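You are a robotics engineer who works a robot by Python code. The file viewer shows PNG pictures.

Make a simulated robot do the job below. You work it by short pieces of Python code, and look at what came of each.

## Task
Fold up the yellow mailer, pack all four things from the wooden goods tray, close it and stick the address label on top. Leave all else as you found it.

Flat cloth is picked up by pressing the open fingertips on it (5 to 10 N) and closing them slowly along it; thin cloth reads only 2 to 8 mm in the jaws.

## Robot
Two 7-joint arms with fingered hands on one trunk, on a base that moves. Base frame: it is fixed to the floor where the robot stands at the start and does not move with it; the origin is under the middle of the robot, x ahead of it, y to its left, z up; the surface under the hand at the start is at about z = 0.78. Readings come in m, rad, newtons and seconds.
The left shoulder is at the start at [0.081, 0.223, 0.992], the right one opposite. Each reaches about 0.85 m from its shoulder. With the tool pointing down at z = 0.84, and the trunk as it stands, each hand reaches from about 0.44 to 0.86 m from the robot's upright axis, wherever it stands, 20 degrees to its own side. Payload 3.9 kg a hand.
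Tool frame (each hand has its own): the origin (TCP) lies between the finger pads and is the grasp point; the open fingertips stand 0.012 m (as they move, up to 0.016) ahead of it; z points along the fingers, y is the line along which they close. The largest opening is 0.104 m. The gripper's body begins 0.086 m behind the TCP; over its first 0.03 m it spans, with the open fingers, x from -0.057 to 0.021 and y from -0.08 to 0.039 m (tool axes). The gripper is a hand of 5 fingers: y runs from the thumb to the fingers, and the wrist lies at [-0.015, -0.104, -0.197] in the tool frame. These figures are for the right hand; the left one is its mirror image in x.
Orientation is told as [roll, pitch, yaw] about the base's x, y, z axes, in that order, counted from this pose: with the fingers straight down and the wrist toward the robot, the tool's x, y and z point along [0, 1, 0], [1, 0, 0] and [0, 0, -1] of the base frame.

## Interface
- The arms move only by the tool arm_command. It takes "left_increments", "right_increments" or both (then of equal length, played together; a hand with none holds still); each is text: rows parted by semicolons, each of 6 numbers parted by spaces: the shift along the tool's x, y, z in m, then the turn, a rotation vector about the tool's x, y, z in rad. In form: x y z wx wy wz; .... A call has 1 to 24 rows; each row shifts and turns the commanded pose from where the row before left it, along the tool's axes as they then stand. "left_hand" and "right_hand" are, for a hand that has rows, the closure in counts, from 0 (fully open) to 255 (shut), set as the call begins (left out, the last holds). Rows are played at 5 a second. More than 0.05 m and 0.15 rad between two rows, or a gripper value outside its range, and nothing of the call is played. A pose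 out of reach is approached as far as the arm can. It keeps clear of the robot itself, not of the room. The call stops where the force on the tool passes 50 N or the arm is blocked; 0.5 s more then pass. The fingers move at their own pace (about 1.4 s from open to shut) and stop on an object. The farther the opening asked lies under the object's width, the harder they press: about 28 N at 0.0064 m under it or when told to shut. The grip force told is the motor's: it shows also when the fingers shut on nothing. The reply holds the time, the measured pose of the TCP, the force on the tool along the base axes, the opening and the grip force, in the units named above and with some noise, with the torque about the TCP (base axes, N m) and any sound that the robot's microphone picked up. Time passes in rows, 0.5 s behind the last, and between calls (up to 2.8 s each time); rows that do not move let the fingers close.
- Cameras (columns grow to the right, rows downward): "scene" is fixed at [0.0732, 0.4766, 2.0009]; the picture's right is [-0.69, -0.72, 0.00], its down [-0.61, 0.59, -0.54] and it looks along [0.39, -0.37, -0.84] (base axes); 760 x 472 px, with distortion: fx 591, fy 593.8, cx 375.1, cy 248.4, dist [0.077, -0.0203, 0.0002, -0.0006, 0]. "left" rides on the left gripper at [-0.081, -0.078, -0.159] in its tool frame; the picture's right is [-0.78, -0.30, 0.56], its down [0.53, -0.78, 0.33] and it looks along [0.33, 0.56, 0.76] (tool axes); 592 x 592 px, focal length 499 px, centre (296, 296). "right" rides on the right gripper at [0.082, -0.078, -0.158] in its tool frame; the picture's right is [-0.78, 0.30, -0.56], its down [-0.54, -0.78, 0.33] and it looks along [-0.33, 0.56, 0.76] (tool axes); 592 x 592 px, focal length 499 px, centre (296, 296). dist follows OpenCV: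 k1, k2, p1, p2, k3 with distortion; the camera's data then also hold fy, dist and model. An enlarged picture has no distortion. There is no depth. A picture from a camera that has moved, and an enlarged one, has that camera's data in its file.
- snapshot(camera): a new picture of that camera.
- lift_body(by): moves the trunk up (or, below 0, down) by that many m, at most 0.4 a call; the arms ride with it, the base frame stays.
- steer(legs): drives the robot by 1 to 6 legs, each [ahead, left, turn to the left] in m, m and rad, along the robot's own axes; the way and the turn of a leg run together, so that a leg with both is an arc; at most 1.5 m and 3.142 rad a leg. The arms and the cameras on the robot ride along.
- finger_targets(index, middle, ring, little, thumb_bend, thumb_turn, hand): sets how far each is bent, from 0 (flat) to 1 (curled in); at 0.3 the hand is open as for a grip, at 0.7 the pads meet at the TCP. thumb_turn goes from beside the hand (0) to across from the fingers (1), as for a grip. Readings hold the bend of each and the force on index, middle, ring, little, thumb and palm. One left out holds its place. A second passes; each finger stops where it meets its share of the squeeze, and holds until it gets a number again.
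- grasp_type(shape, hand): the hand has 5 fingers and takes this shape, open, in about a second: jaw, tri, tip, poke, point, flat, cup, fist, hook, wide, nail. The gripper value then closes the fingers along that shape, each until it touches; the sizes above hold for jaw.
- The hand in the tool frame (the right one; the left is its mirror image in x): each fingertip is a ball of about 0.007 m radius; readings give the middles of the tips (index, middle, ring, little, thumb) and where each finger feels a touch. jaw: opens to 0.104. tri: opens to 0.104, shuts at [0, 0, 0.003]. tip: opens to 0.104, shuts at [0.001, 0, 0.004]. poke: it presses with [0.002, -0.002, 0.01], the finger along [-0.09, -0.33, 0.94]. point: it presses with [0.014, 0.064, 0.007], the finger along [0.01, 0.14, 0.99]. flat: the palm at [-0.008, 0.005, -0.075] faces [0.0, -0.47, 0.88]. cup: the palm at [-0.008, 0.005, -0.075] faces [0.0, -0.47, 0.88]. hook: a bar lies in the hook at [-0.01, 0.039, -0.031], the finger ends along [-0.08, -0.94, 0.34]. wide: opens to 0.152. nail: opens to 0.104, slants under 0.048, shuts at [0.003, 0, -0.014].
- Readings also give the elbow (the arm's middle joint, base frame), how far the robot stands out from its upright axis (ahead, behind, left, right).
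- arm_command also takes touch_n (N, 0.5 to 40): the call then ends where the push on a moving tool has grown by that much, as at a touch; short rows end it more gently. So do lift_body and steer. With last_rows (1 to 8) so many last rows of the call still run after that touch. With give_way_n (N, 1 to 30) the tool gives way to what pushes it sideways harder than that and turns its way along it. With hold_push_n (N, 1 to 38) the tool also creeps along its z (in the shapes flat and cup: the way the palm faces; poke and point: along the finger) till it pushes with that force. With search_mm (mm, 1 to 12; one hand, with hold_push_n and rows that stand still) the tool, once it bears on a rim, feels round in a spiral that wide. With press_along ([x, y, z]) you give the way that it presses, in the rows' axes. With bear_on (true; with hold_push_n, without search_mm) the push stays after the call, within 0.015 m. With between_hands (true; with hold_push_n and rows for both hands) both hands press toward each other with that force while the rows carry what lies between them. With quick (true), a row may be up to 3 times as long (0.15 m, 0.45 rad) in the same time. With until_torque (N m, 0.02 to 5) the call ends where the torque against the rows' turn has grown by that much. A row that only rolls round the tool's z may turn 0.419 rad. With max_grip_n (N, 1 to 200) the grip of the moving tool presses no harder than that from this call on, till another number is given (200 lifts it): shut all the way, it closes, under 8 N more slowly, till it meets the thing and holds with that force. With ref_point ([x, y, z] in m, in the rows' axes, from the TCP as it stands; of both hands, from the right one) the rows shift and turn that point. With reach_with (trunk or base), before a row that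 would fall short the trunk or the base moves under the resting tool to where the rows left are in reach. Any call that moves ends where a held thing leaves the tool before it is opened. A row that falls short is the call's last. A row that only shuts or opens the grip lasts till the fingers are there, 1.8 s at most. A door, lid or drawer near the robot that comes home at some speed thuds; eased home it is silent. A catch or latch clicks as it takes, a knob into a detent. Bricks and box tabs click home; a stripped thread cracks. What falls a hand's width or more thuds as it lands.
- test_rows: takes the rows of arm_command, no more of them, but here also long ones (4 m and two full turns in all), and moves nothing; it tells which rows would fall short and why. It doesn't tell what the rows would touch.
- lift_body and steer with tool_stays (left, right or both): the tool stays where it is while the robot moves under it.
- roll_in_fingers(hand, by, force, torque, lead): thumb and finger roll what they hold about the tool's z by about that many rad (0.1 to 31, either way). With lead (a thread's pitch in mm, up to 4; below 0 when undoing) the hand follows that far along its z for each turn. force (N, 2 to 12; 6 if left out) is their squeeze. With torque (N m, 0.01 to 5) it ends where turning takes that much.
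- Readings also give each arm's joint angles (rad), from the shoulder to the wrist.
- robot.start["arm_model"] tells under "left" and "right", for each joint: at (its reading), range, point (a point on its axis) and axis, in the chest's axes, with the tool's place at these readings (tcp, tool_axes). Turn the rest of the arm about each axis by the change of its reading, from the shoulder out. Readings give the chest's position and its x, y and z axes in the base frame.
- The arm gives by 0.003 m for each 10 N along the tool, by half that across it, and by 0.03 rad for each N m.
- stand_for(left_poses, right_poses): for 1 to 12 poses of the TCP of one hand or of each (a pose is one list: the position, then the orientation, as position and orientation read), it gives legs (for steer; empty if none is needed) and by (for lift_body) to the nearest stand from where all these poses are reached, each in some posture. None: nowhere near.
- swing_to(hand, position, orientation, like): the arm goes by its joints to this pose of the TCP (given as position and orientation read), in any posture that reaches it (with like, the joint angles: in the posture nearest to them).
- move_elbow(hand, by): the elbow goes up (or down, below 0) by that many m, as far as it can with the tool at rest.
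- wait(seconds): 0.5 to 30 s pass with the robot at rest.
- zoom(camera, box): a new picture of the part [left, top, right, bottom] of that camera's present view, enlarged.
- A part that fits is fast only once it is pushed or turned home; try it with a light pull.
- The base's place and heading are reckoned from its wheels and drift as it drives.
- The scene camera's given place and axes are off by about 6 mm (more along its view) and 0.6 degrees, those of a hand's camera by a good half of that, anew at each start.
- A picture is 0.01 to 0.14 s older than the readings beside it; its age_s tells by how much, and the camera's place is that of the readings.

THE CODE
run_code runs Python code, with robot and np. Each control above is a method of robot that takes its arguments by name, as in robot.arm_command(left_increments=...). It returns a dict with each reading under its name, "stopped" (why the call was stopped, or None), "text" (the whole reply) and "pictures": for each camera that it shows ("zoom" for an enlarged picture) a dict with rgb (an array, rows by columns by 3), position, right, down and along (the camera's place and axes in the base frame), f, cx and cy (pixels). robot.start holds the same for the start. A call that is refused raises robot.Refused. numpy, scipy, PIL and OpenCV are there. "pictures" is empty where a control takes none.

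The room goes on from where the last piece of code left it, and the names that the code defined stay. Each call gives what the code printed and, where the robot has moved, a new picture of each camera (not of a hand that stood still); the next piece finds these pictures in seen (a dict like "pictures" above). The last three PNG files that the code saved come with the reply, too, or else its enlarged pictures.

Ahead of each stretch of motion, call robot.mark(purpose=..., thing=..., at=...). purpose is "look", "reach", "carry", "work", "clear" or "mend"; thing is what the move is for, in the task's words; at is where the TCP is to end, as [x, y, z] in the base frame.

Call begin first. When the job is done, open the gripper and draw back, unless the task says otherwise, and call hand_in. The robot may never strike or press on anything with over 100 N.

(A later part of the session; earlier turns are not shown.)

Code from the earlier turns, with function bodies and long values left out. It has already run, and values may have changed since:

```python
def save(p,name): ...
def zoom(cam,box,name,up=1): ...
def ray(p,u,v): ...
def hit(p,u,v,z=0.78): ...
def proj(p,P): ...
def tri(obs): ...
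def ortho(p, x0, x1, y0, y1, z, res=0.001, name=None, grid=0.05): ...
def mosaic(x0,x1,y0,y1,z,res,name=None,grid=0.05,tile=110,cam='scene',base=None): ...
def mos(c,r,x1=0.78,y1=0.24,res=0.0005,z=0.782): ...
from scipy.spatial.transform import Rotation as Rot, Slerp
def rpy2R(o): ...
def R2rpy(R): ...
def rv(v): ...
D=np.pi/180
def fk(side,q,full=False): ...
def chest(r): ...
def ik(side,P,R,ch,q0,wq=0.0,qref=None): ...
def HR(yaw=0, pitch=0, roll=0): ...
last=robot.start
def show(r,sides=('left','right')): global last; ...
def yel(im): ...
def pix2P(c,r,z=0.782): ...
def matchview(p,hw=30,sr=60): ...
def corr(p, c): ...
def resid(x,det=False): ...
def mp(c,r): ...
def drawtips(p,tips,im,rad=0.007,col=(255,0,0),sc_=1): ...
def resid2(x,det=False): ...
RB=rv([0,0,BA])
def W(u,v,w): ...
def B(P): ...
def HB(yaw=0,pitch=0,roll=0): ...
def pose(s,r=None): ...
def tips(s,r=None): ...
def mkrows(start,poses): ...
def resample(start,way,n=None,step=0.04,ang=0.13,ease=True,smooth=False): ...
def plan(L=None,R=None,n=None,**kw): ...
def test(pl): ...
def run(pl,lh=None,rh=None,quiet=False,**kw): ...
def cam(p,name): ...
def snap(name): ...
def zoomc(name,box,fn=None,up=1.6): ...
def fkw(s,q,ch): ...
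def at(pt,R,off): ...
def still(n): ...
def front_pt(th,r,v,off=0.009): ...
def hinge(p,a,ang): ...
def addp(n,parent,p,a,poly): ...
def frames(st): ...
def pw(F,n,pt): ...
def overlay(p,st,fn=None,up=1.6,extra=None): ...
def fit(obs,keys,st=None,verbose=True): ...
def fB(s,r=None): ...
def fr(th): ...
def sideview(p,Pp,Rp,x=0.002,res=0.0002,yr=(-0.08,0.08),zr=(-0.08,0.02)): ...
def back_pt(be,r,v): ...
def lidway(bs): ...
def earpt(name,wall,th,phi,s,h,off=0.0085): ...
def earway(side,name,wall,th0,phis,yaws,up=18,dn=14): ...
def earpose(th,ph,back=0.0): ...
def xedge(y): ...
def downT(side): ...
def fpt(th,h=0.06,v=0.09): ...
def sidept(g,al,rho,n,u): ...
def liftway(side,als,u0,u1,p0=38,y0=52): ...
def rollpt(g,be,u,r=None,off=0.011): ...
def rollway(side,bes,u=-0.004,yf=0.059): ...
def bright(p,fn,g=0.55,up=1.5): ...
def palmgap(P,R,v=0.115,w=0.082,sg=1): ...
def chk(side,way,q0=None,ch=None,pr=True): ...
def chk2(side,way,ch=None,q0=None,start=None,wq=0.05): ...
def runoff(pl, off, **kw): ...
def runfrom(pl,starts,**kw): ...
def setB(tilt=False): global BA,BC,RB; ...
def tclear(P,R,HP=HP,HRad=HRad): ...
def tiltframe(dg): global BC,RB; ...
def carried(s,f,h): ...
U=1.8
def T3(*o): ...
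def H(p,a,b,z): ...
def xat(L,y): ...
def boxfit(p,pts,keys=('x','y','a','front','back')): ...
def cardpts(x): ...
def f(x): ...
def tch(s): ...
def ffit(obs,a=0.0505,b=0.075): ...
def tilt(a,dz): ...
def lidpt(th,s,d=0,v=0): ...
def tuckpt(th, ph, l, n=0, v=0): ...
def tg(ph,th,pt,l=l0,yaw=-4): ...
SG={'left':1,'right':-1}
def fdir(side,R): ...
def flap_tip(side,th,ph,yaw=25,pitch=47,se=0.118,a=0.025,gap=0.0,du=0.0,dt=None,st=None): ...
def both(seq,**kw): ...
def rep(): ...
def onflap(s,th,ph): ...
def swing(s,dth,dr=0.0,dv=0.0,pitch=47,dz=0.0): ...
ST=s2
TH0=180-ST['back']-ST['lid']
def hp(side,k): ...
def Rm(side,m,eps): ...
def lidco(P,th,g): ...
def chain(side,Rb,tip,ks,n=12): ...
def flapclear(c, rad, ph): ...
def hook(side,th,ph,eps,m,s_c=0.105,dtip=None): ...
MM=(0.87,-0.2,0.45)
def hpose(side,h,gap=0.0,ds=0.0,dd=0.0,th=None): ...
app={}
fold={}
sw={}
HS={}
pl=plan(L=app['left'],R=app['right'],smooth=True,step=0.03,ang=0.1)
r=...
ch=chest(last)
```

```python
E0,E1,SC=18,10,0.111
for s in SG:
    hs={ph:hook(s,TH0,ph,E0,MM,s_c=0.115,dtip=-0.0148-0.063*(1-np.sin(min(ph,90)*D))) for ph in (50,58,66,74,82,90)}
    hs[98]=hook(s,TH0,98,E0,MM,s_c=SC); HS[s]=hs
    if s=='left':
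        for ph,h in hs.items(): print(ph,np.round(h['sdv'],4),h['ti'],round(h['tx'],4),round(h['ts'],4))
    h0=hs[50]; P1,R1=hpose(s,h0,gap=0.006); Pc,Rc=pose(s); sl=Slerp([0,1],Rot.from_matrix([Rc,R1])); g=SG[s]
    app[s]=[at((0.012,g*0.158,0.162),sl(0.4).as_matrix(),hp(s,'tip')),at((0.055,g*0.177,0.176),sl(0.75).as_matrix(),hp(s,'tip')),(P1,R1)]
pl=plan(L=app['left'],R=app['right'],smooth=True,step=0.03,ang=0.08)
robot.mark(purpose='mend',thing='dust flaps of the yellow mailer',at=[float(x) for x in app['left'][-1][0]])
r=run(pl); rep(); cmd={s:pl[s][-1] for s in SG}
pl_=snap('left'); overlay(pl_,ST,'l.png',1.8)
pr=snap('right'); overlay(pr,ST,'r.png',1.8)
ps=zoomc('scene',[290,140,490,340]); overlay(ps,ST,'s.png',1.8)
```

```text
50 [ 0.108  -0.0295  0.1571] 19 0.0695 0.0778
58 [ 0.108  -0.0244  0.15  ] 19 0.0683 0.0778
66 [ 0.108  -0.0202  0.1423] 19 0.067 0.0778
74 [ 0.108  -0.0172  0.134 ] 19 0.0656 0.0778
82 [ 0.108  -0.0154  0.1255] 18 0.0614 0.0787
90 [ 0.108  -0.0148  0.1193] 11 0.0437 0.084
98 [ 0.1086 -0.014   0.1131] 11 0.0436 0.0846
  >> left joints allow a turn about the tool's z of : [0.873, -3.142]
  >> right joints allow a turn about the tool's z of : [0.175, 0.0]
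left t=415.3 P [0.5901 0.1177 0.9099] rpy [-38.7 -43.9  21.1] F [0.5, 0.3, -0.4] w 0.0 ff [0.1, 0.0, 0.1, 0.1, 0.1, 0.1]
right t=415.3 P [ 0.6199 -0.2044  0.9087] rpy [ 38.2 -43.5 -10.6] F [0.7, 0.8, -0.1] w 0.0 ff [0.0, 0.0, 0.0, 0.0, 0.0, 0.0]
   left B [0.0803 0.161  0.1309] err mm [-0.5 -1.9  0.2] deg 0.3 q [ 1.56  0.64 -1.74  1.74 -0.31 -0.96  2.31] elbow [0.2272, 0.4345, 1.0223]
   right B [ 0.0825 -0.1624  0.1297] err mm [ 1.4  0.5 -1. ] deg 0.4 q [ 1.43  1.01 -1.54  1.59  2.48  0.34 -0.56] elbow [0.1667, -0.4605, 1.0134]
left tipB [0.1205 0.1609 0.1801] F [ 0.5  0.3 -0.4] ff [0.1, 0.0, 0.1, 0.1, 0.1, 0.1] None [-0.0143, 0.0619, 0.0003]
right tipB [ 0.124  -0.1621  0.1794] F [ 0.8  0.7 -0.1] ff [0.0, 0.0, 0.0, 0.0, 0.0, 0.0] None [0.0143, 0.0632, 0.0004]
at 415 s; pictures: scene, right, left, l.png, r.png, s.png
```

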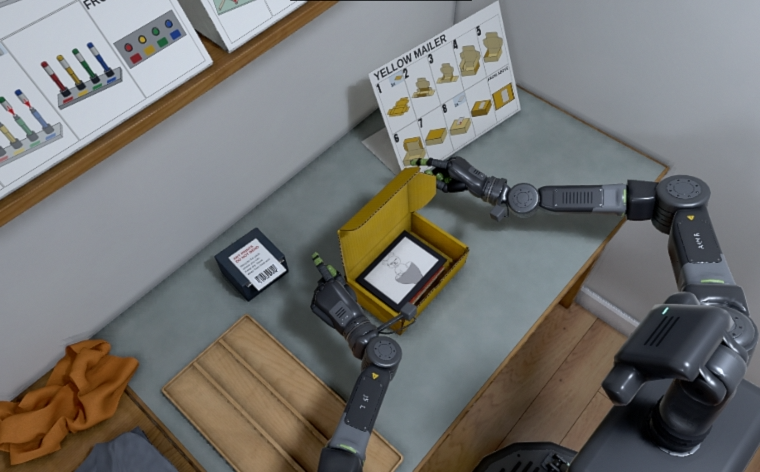

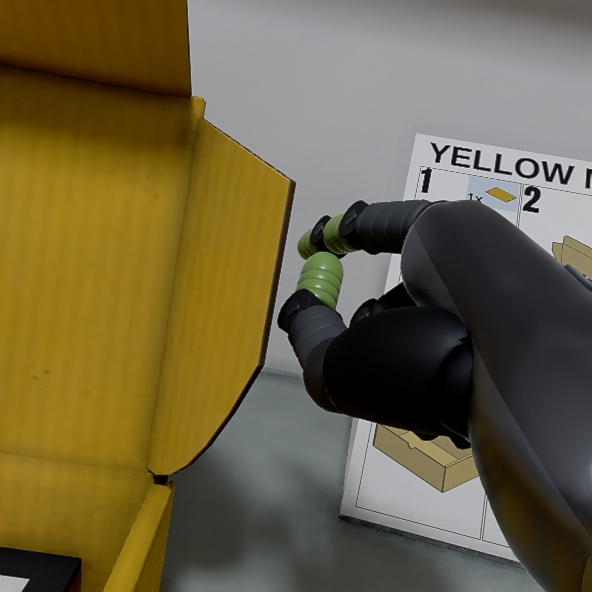

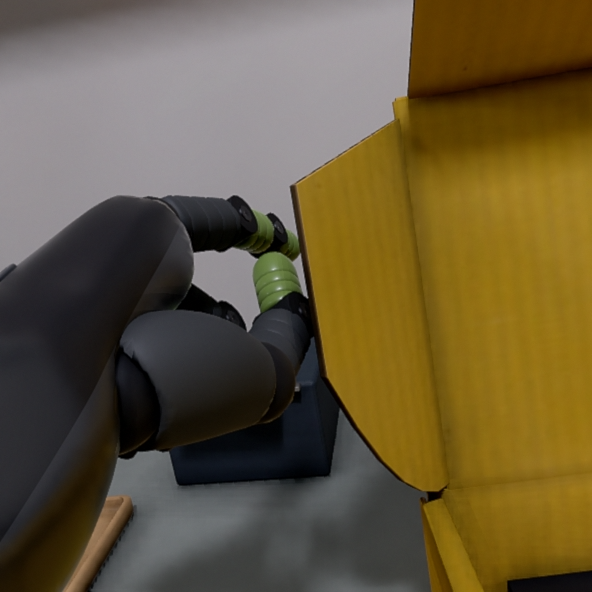

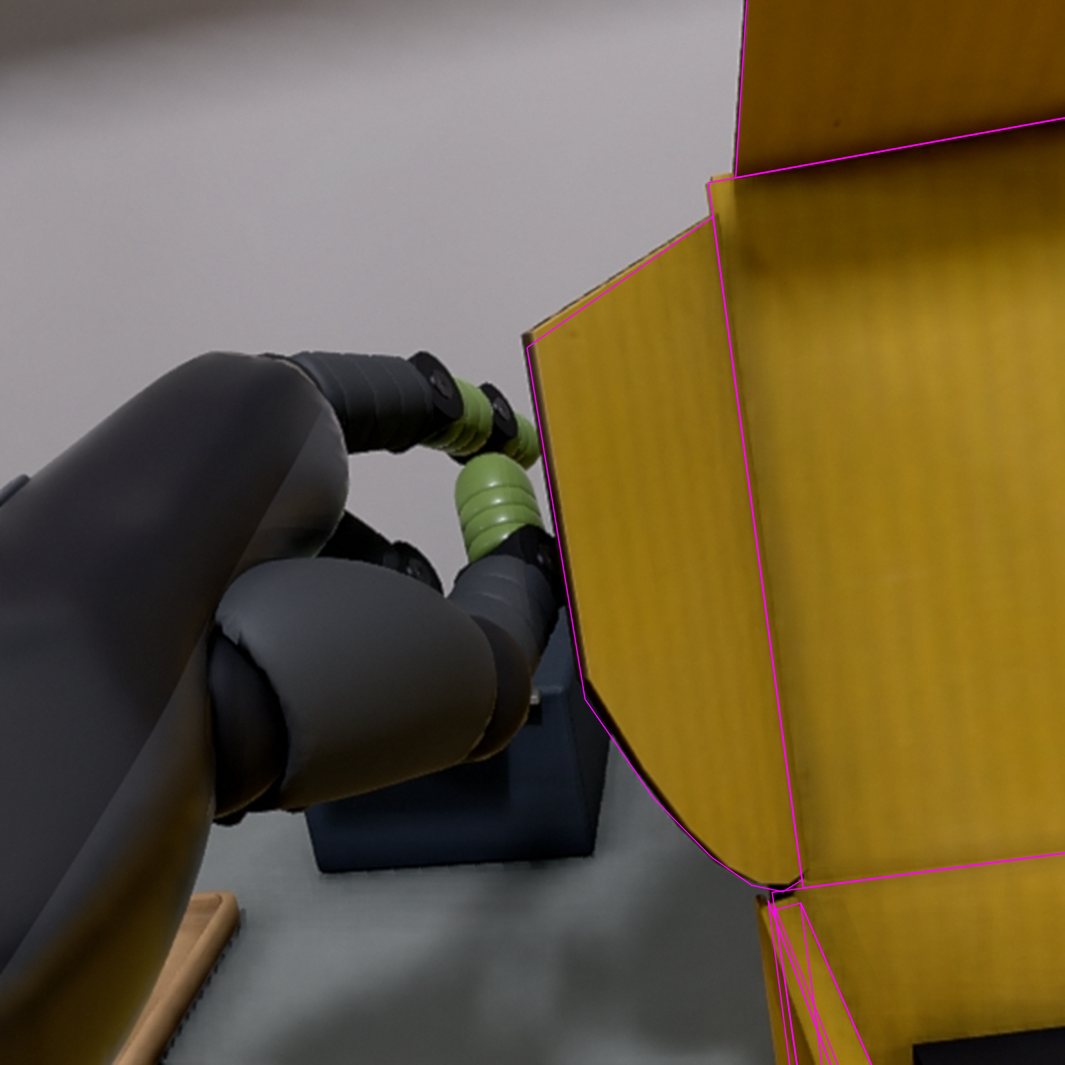

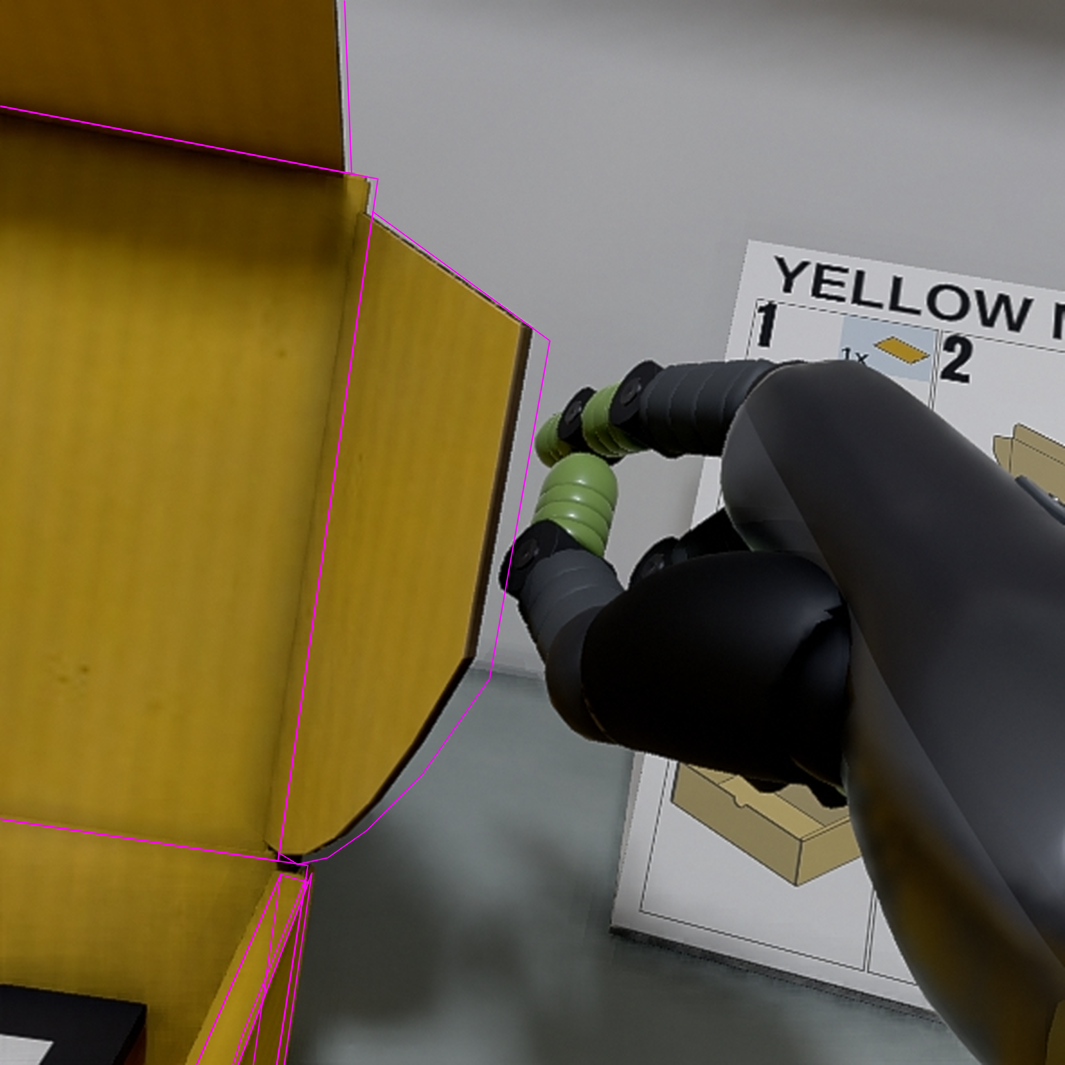

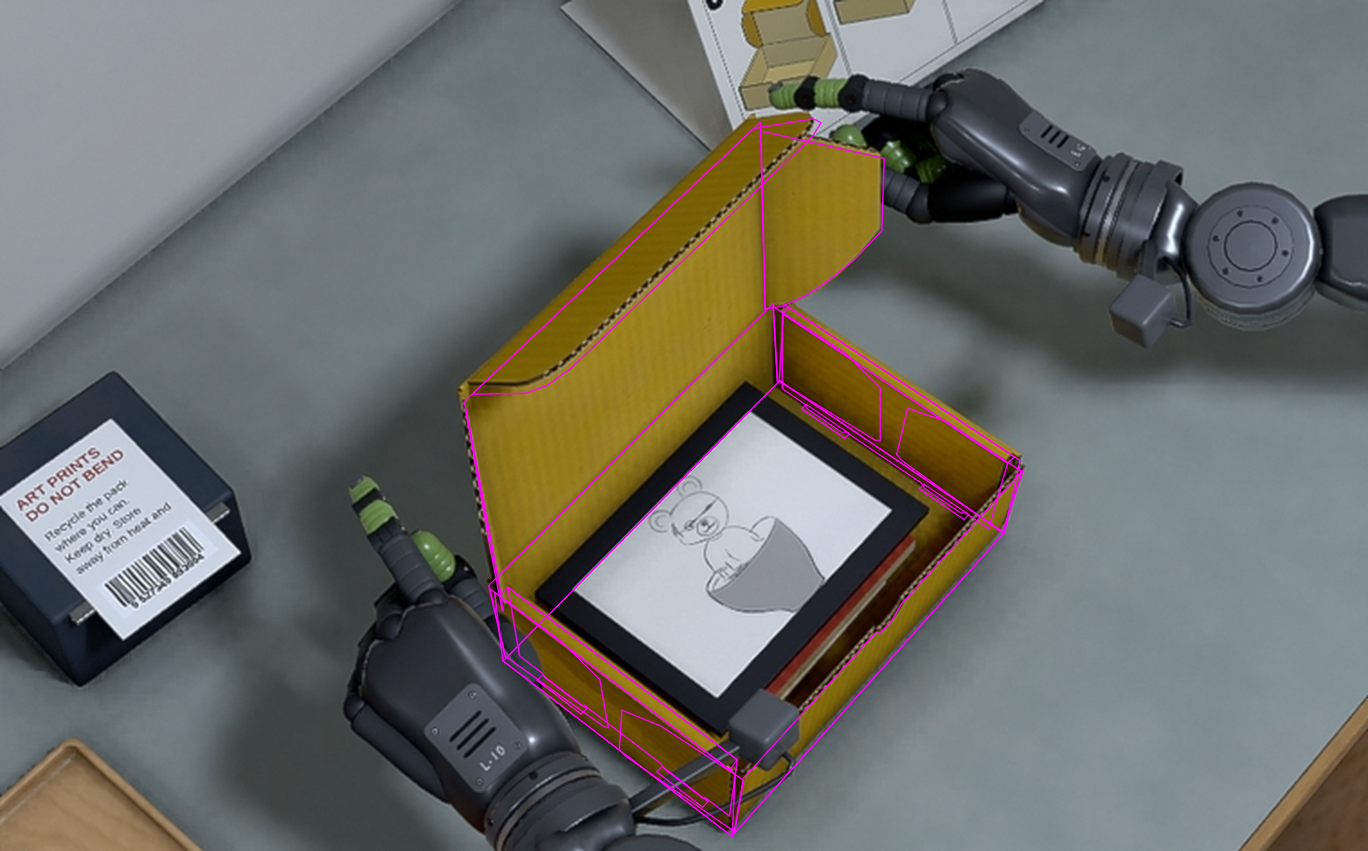

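```python
GO={'left':-0.0005,'right':-0.002}
robot.mark(purpose='work',thing='dust flaps of the yellow mailer',at=[float(x) for x in hpose('left',HS['left'][98])[0]])
pl={s:[hpose(s,HS[s][ph],gap=GO[s]+g) for ph,g in ((50,0.001),(58,0),(66,0),(74,0),(82,0),(90,0),(98,0.001),(98,-0.0005))] for s in SG}
r=runfrom(pl,cmd); rep(); cmd={s:pl[s][-1] for s in SG}
SX=dict(ST,dustL=98,dustR=98)
pl_=snap('left'); overlay(pl_,SX,'l.png',1.8)
pr=snap('right'); overlay(pr,SX,'r.png',1.8)
ps=zoomc('scene',[290,140,490,340]); overlay(ps,SX,'s.png',1.8)
```

```text
>> left joints allow a turn about the tool's z of : [1.047, -2.793]
  >> right joints allow a turn about the tool's z of : [0.175, -0.349]
left t=417.4 P [0.58   0.0675 0.912 ] rpy [-38.8 -43.9  21.2] F [0.9, 2.6, -1.0] w 0.0 ff [0.6, 0.0, 0.0, 0.0, 1.9, 0.0]
right t=417.4 P [ 0.5999 -0.1547  0.9091] rpy [ 38.3 -43.5 -10.7] F [0.5, -2.2, -1.6] w 0.0 ff [0.2, 0.0, 0.0, 0.1, 2.0, 0.0]
   left B [0.066  0.1119 0.133 ] err mm [0.4 0.1 0.8] deg 0.3 q [ 1.58  0.52 -1.75  1.75 -0.26 -1.08  2.28]
   right B [ 0.0668 -0.1112  0.1301] err mm [ 1.3 -0.8 -2.1] deg 0.3 q [ 1.5   0.97 -1.64  1.72  2.64  0.51 -0.7 ]
left tipB [0.1066 0.1122 0.183 ] F [ 1.1  2.5 -1. ] ff [0.6, 0.0, 0.0, 0.0, 1.9, 0.0] [[-0.0192, 0.0579, -0.0077], None, None, None, [-0.0236, 0.0081, -0.0218]] [-0.0142, 0.0628, 0.0]
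right tipB [ 0.1084 -0.1109  0.1798] F [ 0.3 -2.2 -1.6] ff [0.2, 0.0, 0.0, 0.1, 2.0, 0.0] [None, None, None, None, [0.0229, 0.0081, -0.0228]] [0.0143, 0.0632, 0.0004]
at 418 s; pictures: scene, right, left, l.png, r.png, s.png
```

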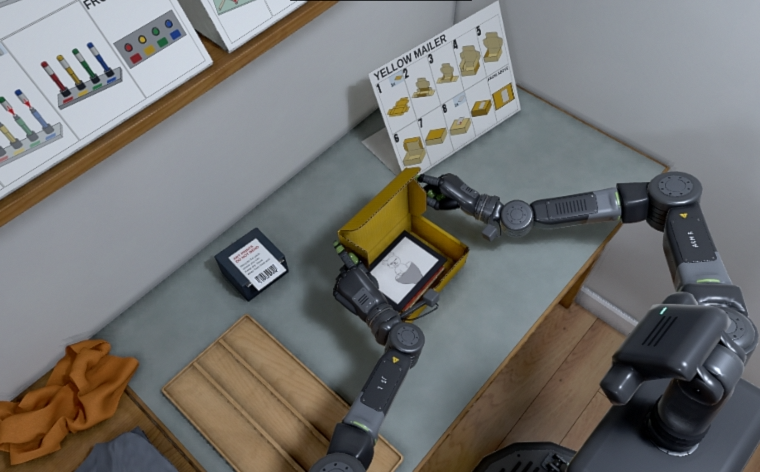

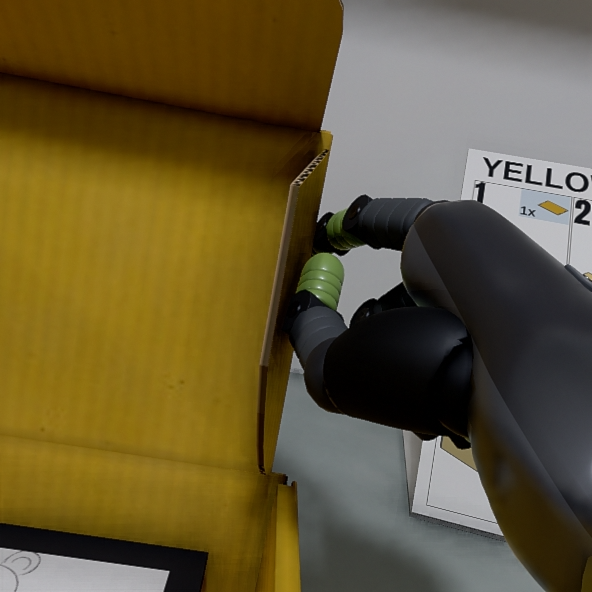

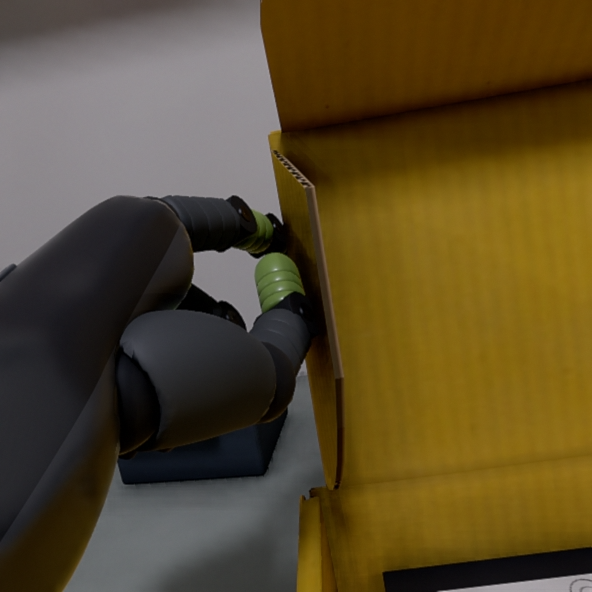

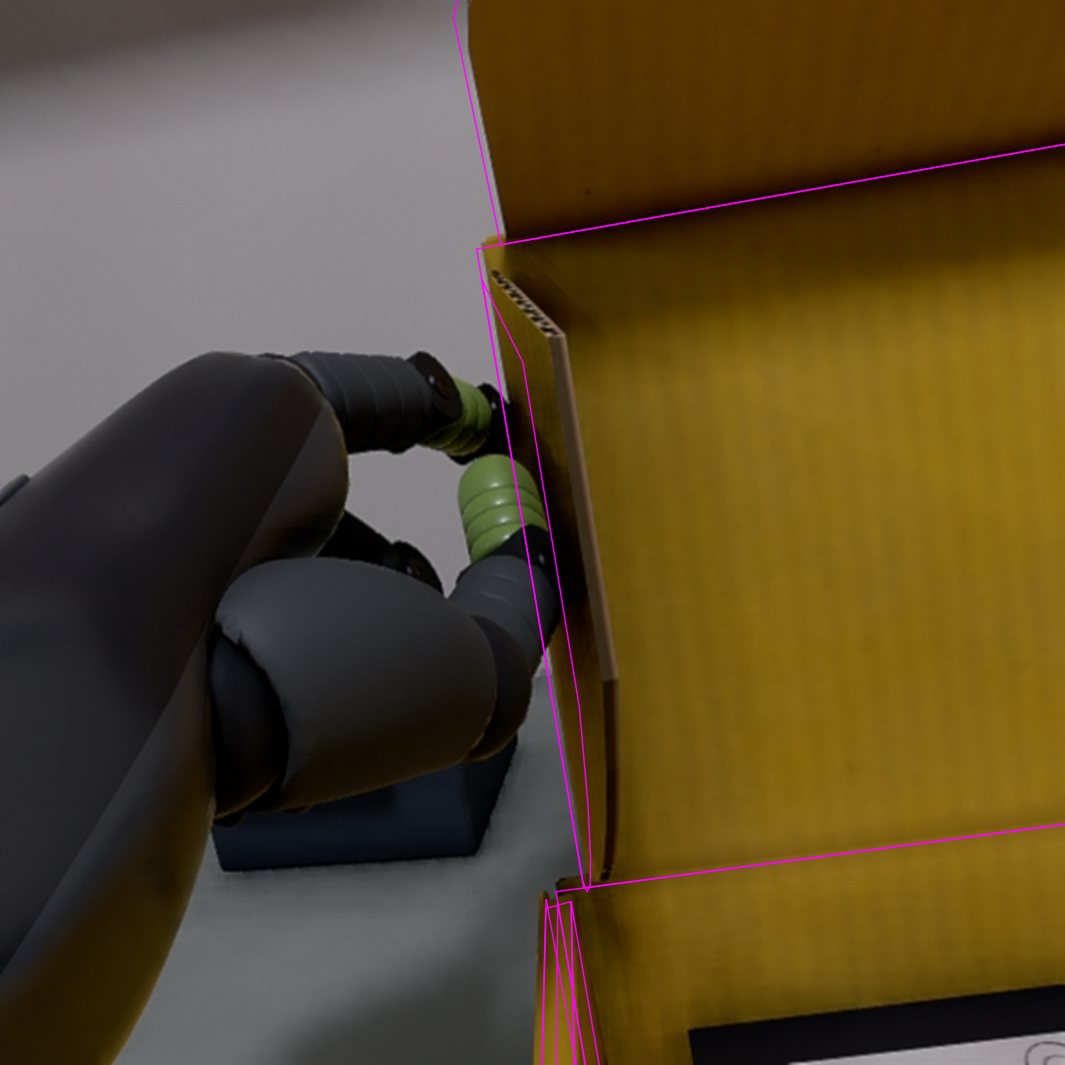

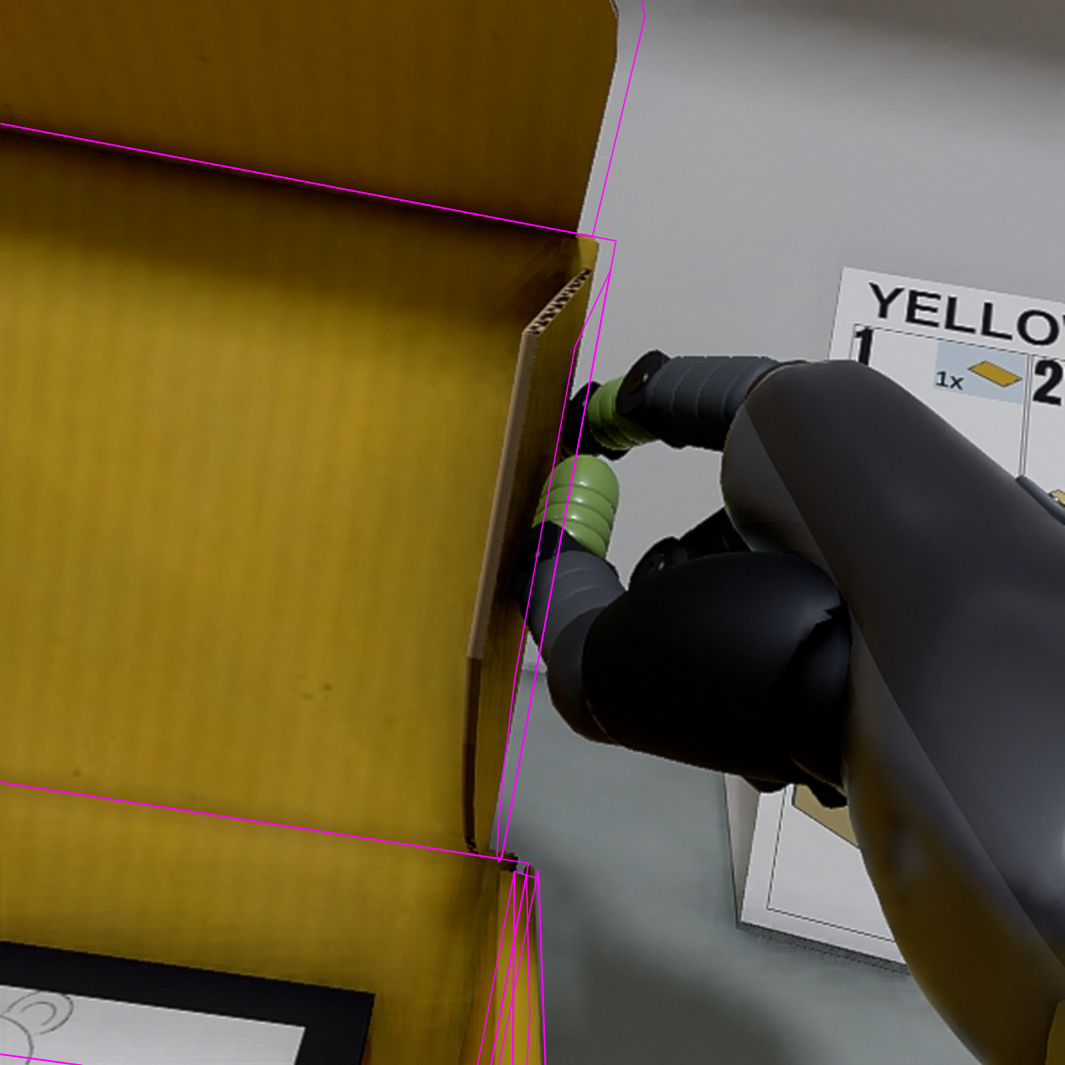

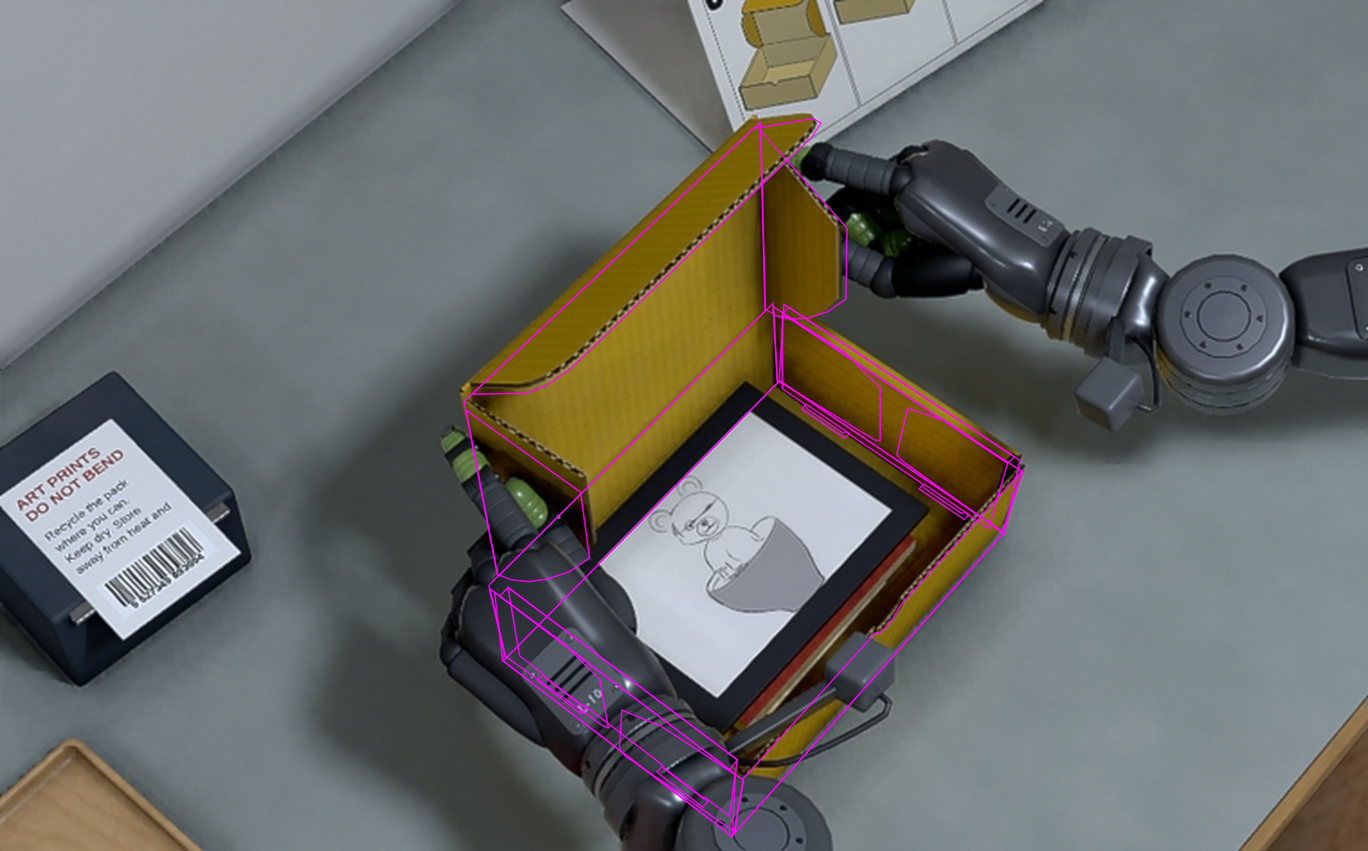

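```python
def swp(s,th,gap,ds):
    e=np.interp(th,[40,TH0],[E1,E0]); return hpose(s,hook(s,th,98,e,MM,s_c=SC),gap=GO[s]+gap,ds=ds,th=th)
robot.mark(purpose='work',thing='lid of the yellow mailer',at=[float(x) for x in swp('left',36,-0.003,-0.003)[0]])
seq=[(TH0,-0.0022,-0.0012),(TH0-1.5,-0.003,-0.0025),(88,-0.003,-0.0035),(83,-0.003,-0.0035),(78,-0.003,-0.0035),(73,-0.003,-0.0035),(68,-0.003,-0.0035)]
pl={s:[swp(s,*q) for q in seq] for s in SG}
r=runfrom(pl,cmd); rep(); cmd={s:pl[s][-1] for s in SG}
SX=dict(ST,dustL=103,dustR=103,lid=95-68)
pl_=snap('left'); overlay(pl_,SX,'l.png',1.8)
pr=snap('right'); overlay(pr,SX,'r.png',1.8)
ps=zoomc('scene',[290,140,490,340]); overlay(ps,SX,'s.png',1.8)
```

```text
>> left joints allow a turn about the tool's z of : [2.269, -2.443]
  >> right joints allow a turn about the tool's z of : [0.349, -5.236]
left t=419.5 P [0.537  0.0629 0.9017] rpy [-40.9 -47.4  22.9] F [-0.5, 4.1, 2.9] w 0.0 ff [2.1, 0.0, 0.1, 0.0, 2.1, 0.0]
right t=419.5 P [ 0.5543 -0.1566  0.9008] rpy [ 40.3 -46.8 -12.5] F [0.3, -4.6, 2.2] w 0.096 ff [2.1, 0.1, 0.0, 0.0, 2.8, 0.0]
   left B [0.0227 0.111  0.1227] err mm [0.1 2.  1.5] deg 0.6 q [ 1.51  0.54 -1.77  1.87 -0.41 -1.22  2.3 ]
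   right B [ 0.0212 -0.1092  0.1218] err mm [-1.1 -1.8  0.6] deg 0.5 q [ 1.4   1.05 -1.62  1.88  2.47  0.64 -0.63]
left tipB [0.06   0.1118 0.1752] F [-0.1  4.1  2.9] ff [2.1, 0.0, 0.1, 0.0, 2.1, 0.0] [[-0.0181, 0.0597, -0.0082], None, None, None, [-0.0238, 0.0291, -0.0198]] [-0.0142, 0.0628, 0.0]
right tipB [ 0.0586 -0.1097  0.1733] F [-0.1 -4.6  2.2] ff [2.1, 0.1, 0.0, 0.0, 2.8, 0.0] [[0.0175, 0.0581, -0.0076], None, None, None, [0.0234, 0.0288, -0.0202]] [0.0141, 0.0621, 0.0]
at 420 s; pictures: scene, right, left, l.png, r.png, s.png
```

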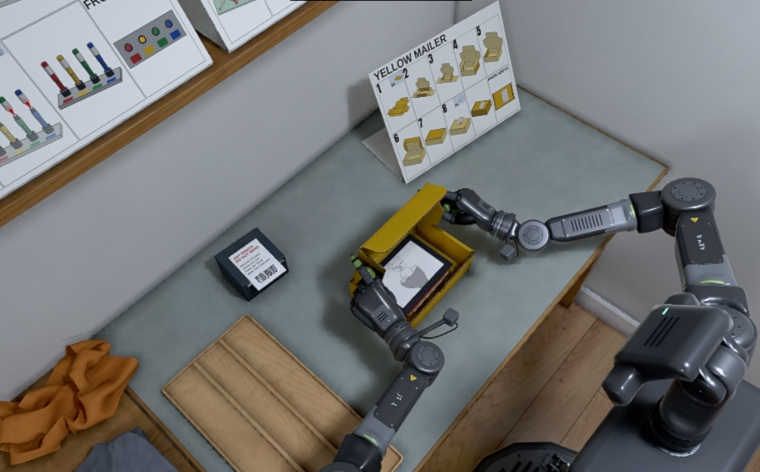

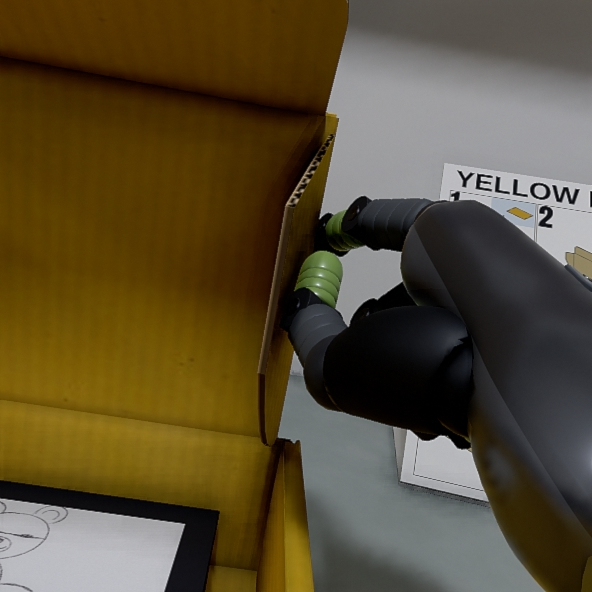

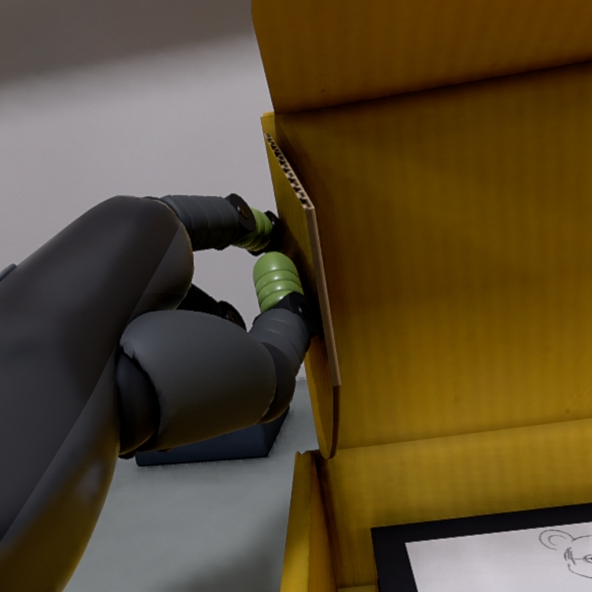

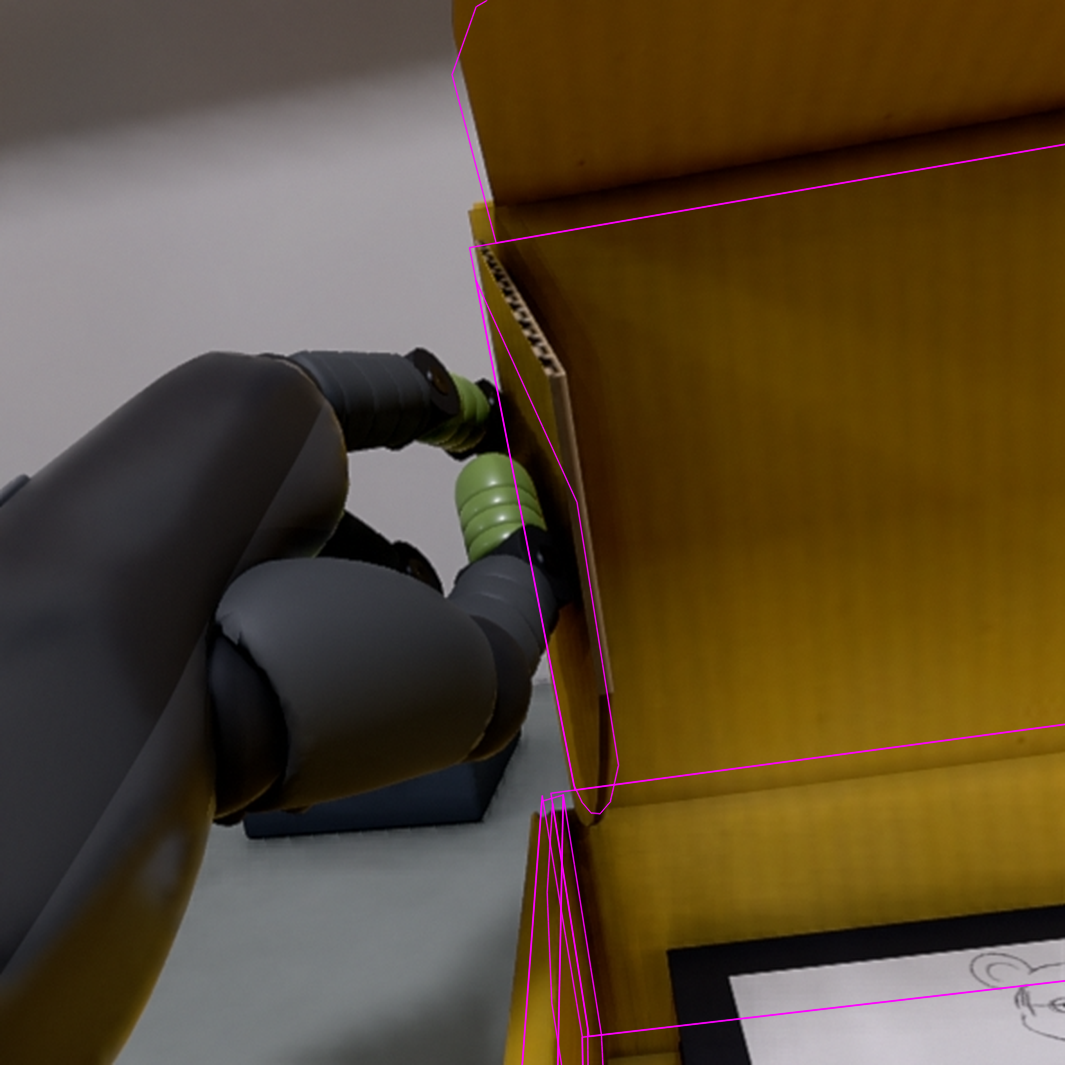

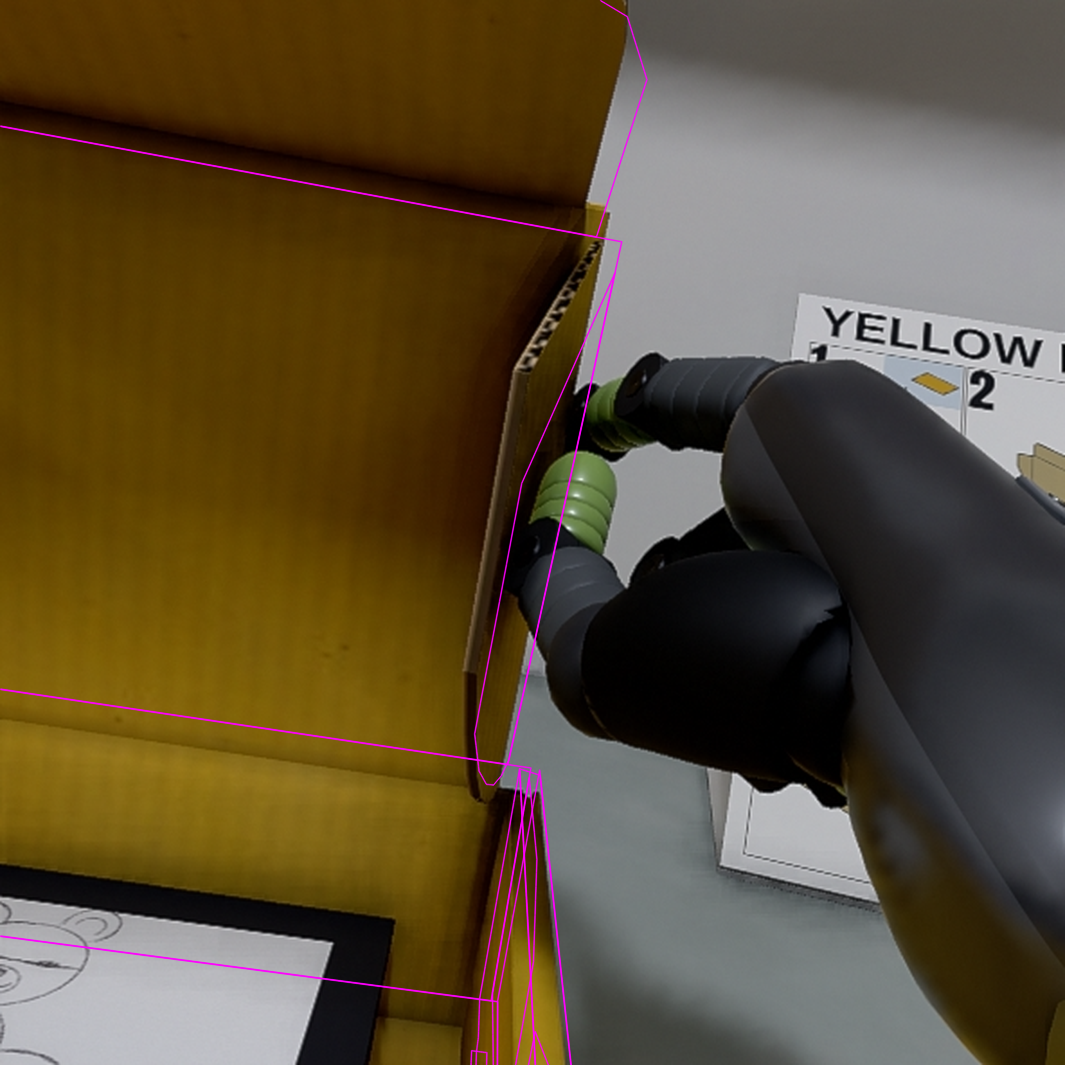

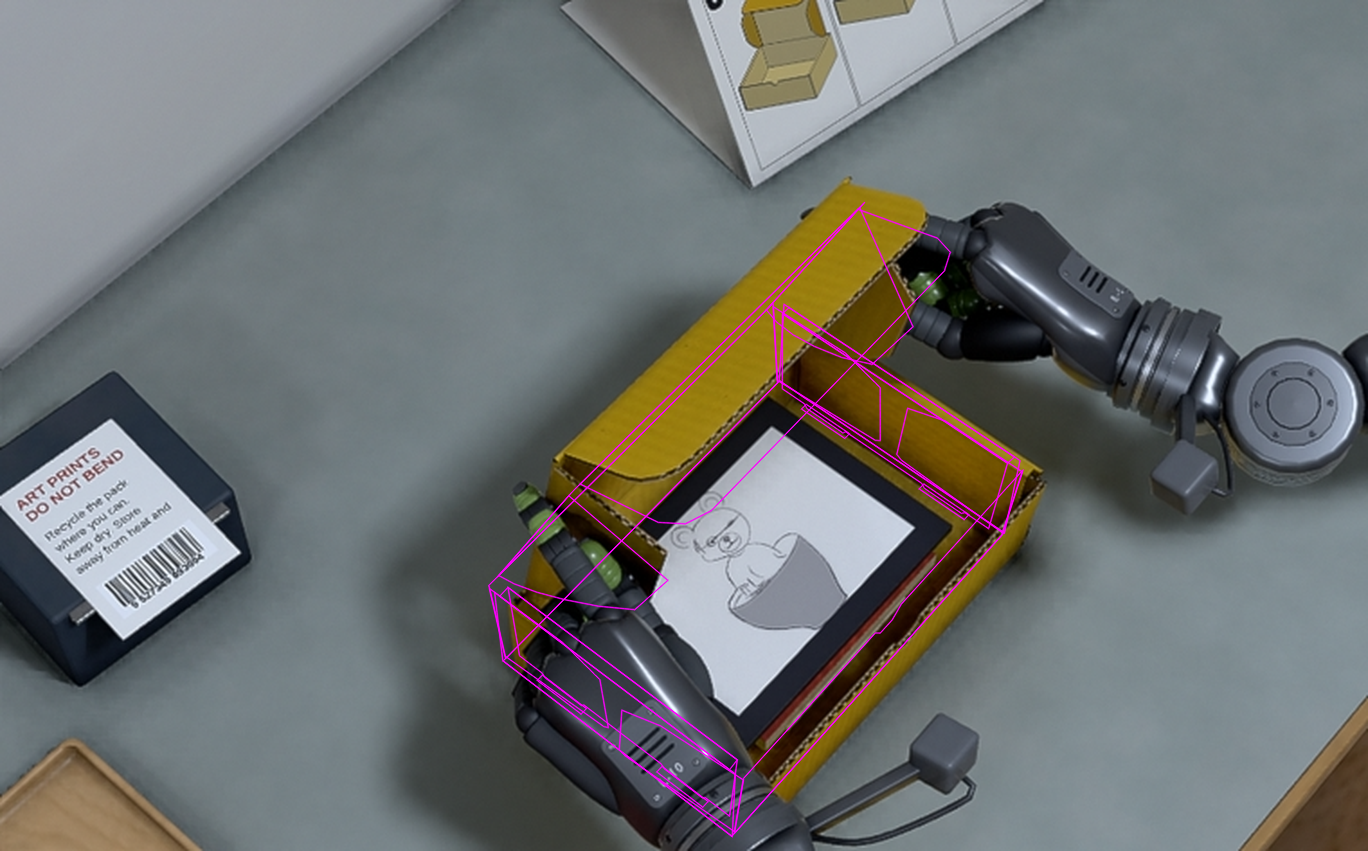

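```python
obs=[(pl_,'lid',(0.3077,0.111),(471/U,210/U)),(pl_,'sideL',(0.0803,0.195,0.0),(534/U,817/U)),(pl_,'dustL',(0.2784,0.174),(558/U,376/U)),(pl_,'dustL',(0.2208,0.174),(606/U,693/U)),
(pr,'lid',(0.3077,-0.111),(609/U,212/U)),(pr,'sideR',(0.0803,-0.195,0.0),(539/U,794/U)),(pr,'dustR',(0.2784,-0.174),(520/U,372/U)),(pr,'dustR',(0.2208,-0.174),(470/U,671/U)),
(ps,'lid',(0.3077,0.111),(556/1.8,464/1.8)),(ps,'lid',(0.3077,-0.111),(854/1.8,185/1.8)),(ps,'sideR',(-0.0803,-0.195,0.0),(1045/1.8,474/1.8)),(ps,'tuck',(0.358,0.1055),(640/1.8,484/1.8)),(ps,'tuck',(0.358,-0.1055),(921/1.8,206/1.8))]
s2=fit(obs,['x','y','a','lid','dustL','dustR','tuck'],dict(SX,x=0.505,lid=18))
overlay(pl_,s2,'l.png',1.8); overlay(pr,s2,'r.png',1.8); overlay(ps,s2,'s.png',1.8)
```

```text
{'x': 0.5069, 'y': -0.0511, 'a': 4.7232, 'lid': 16.3928, 'dustL': 103.0969, 'dustR': 106.082, 'tuck': 51.8333} res mm [-0.3  1.4  0.4  1.5  0.5  2.6  0.7  2.4  3.1 -0.1  2.6  0.8 -0.1  0.5 -0.2  0.5 -0.8  2.3 -2.3 -1.8  1.5  1.2 -2.3  1.9 -1.2 -0.3]
at 420 s; pictures: l.png, r.png, s.png
```

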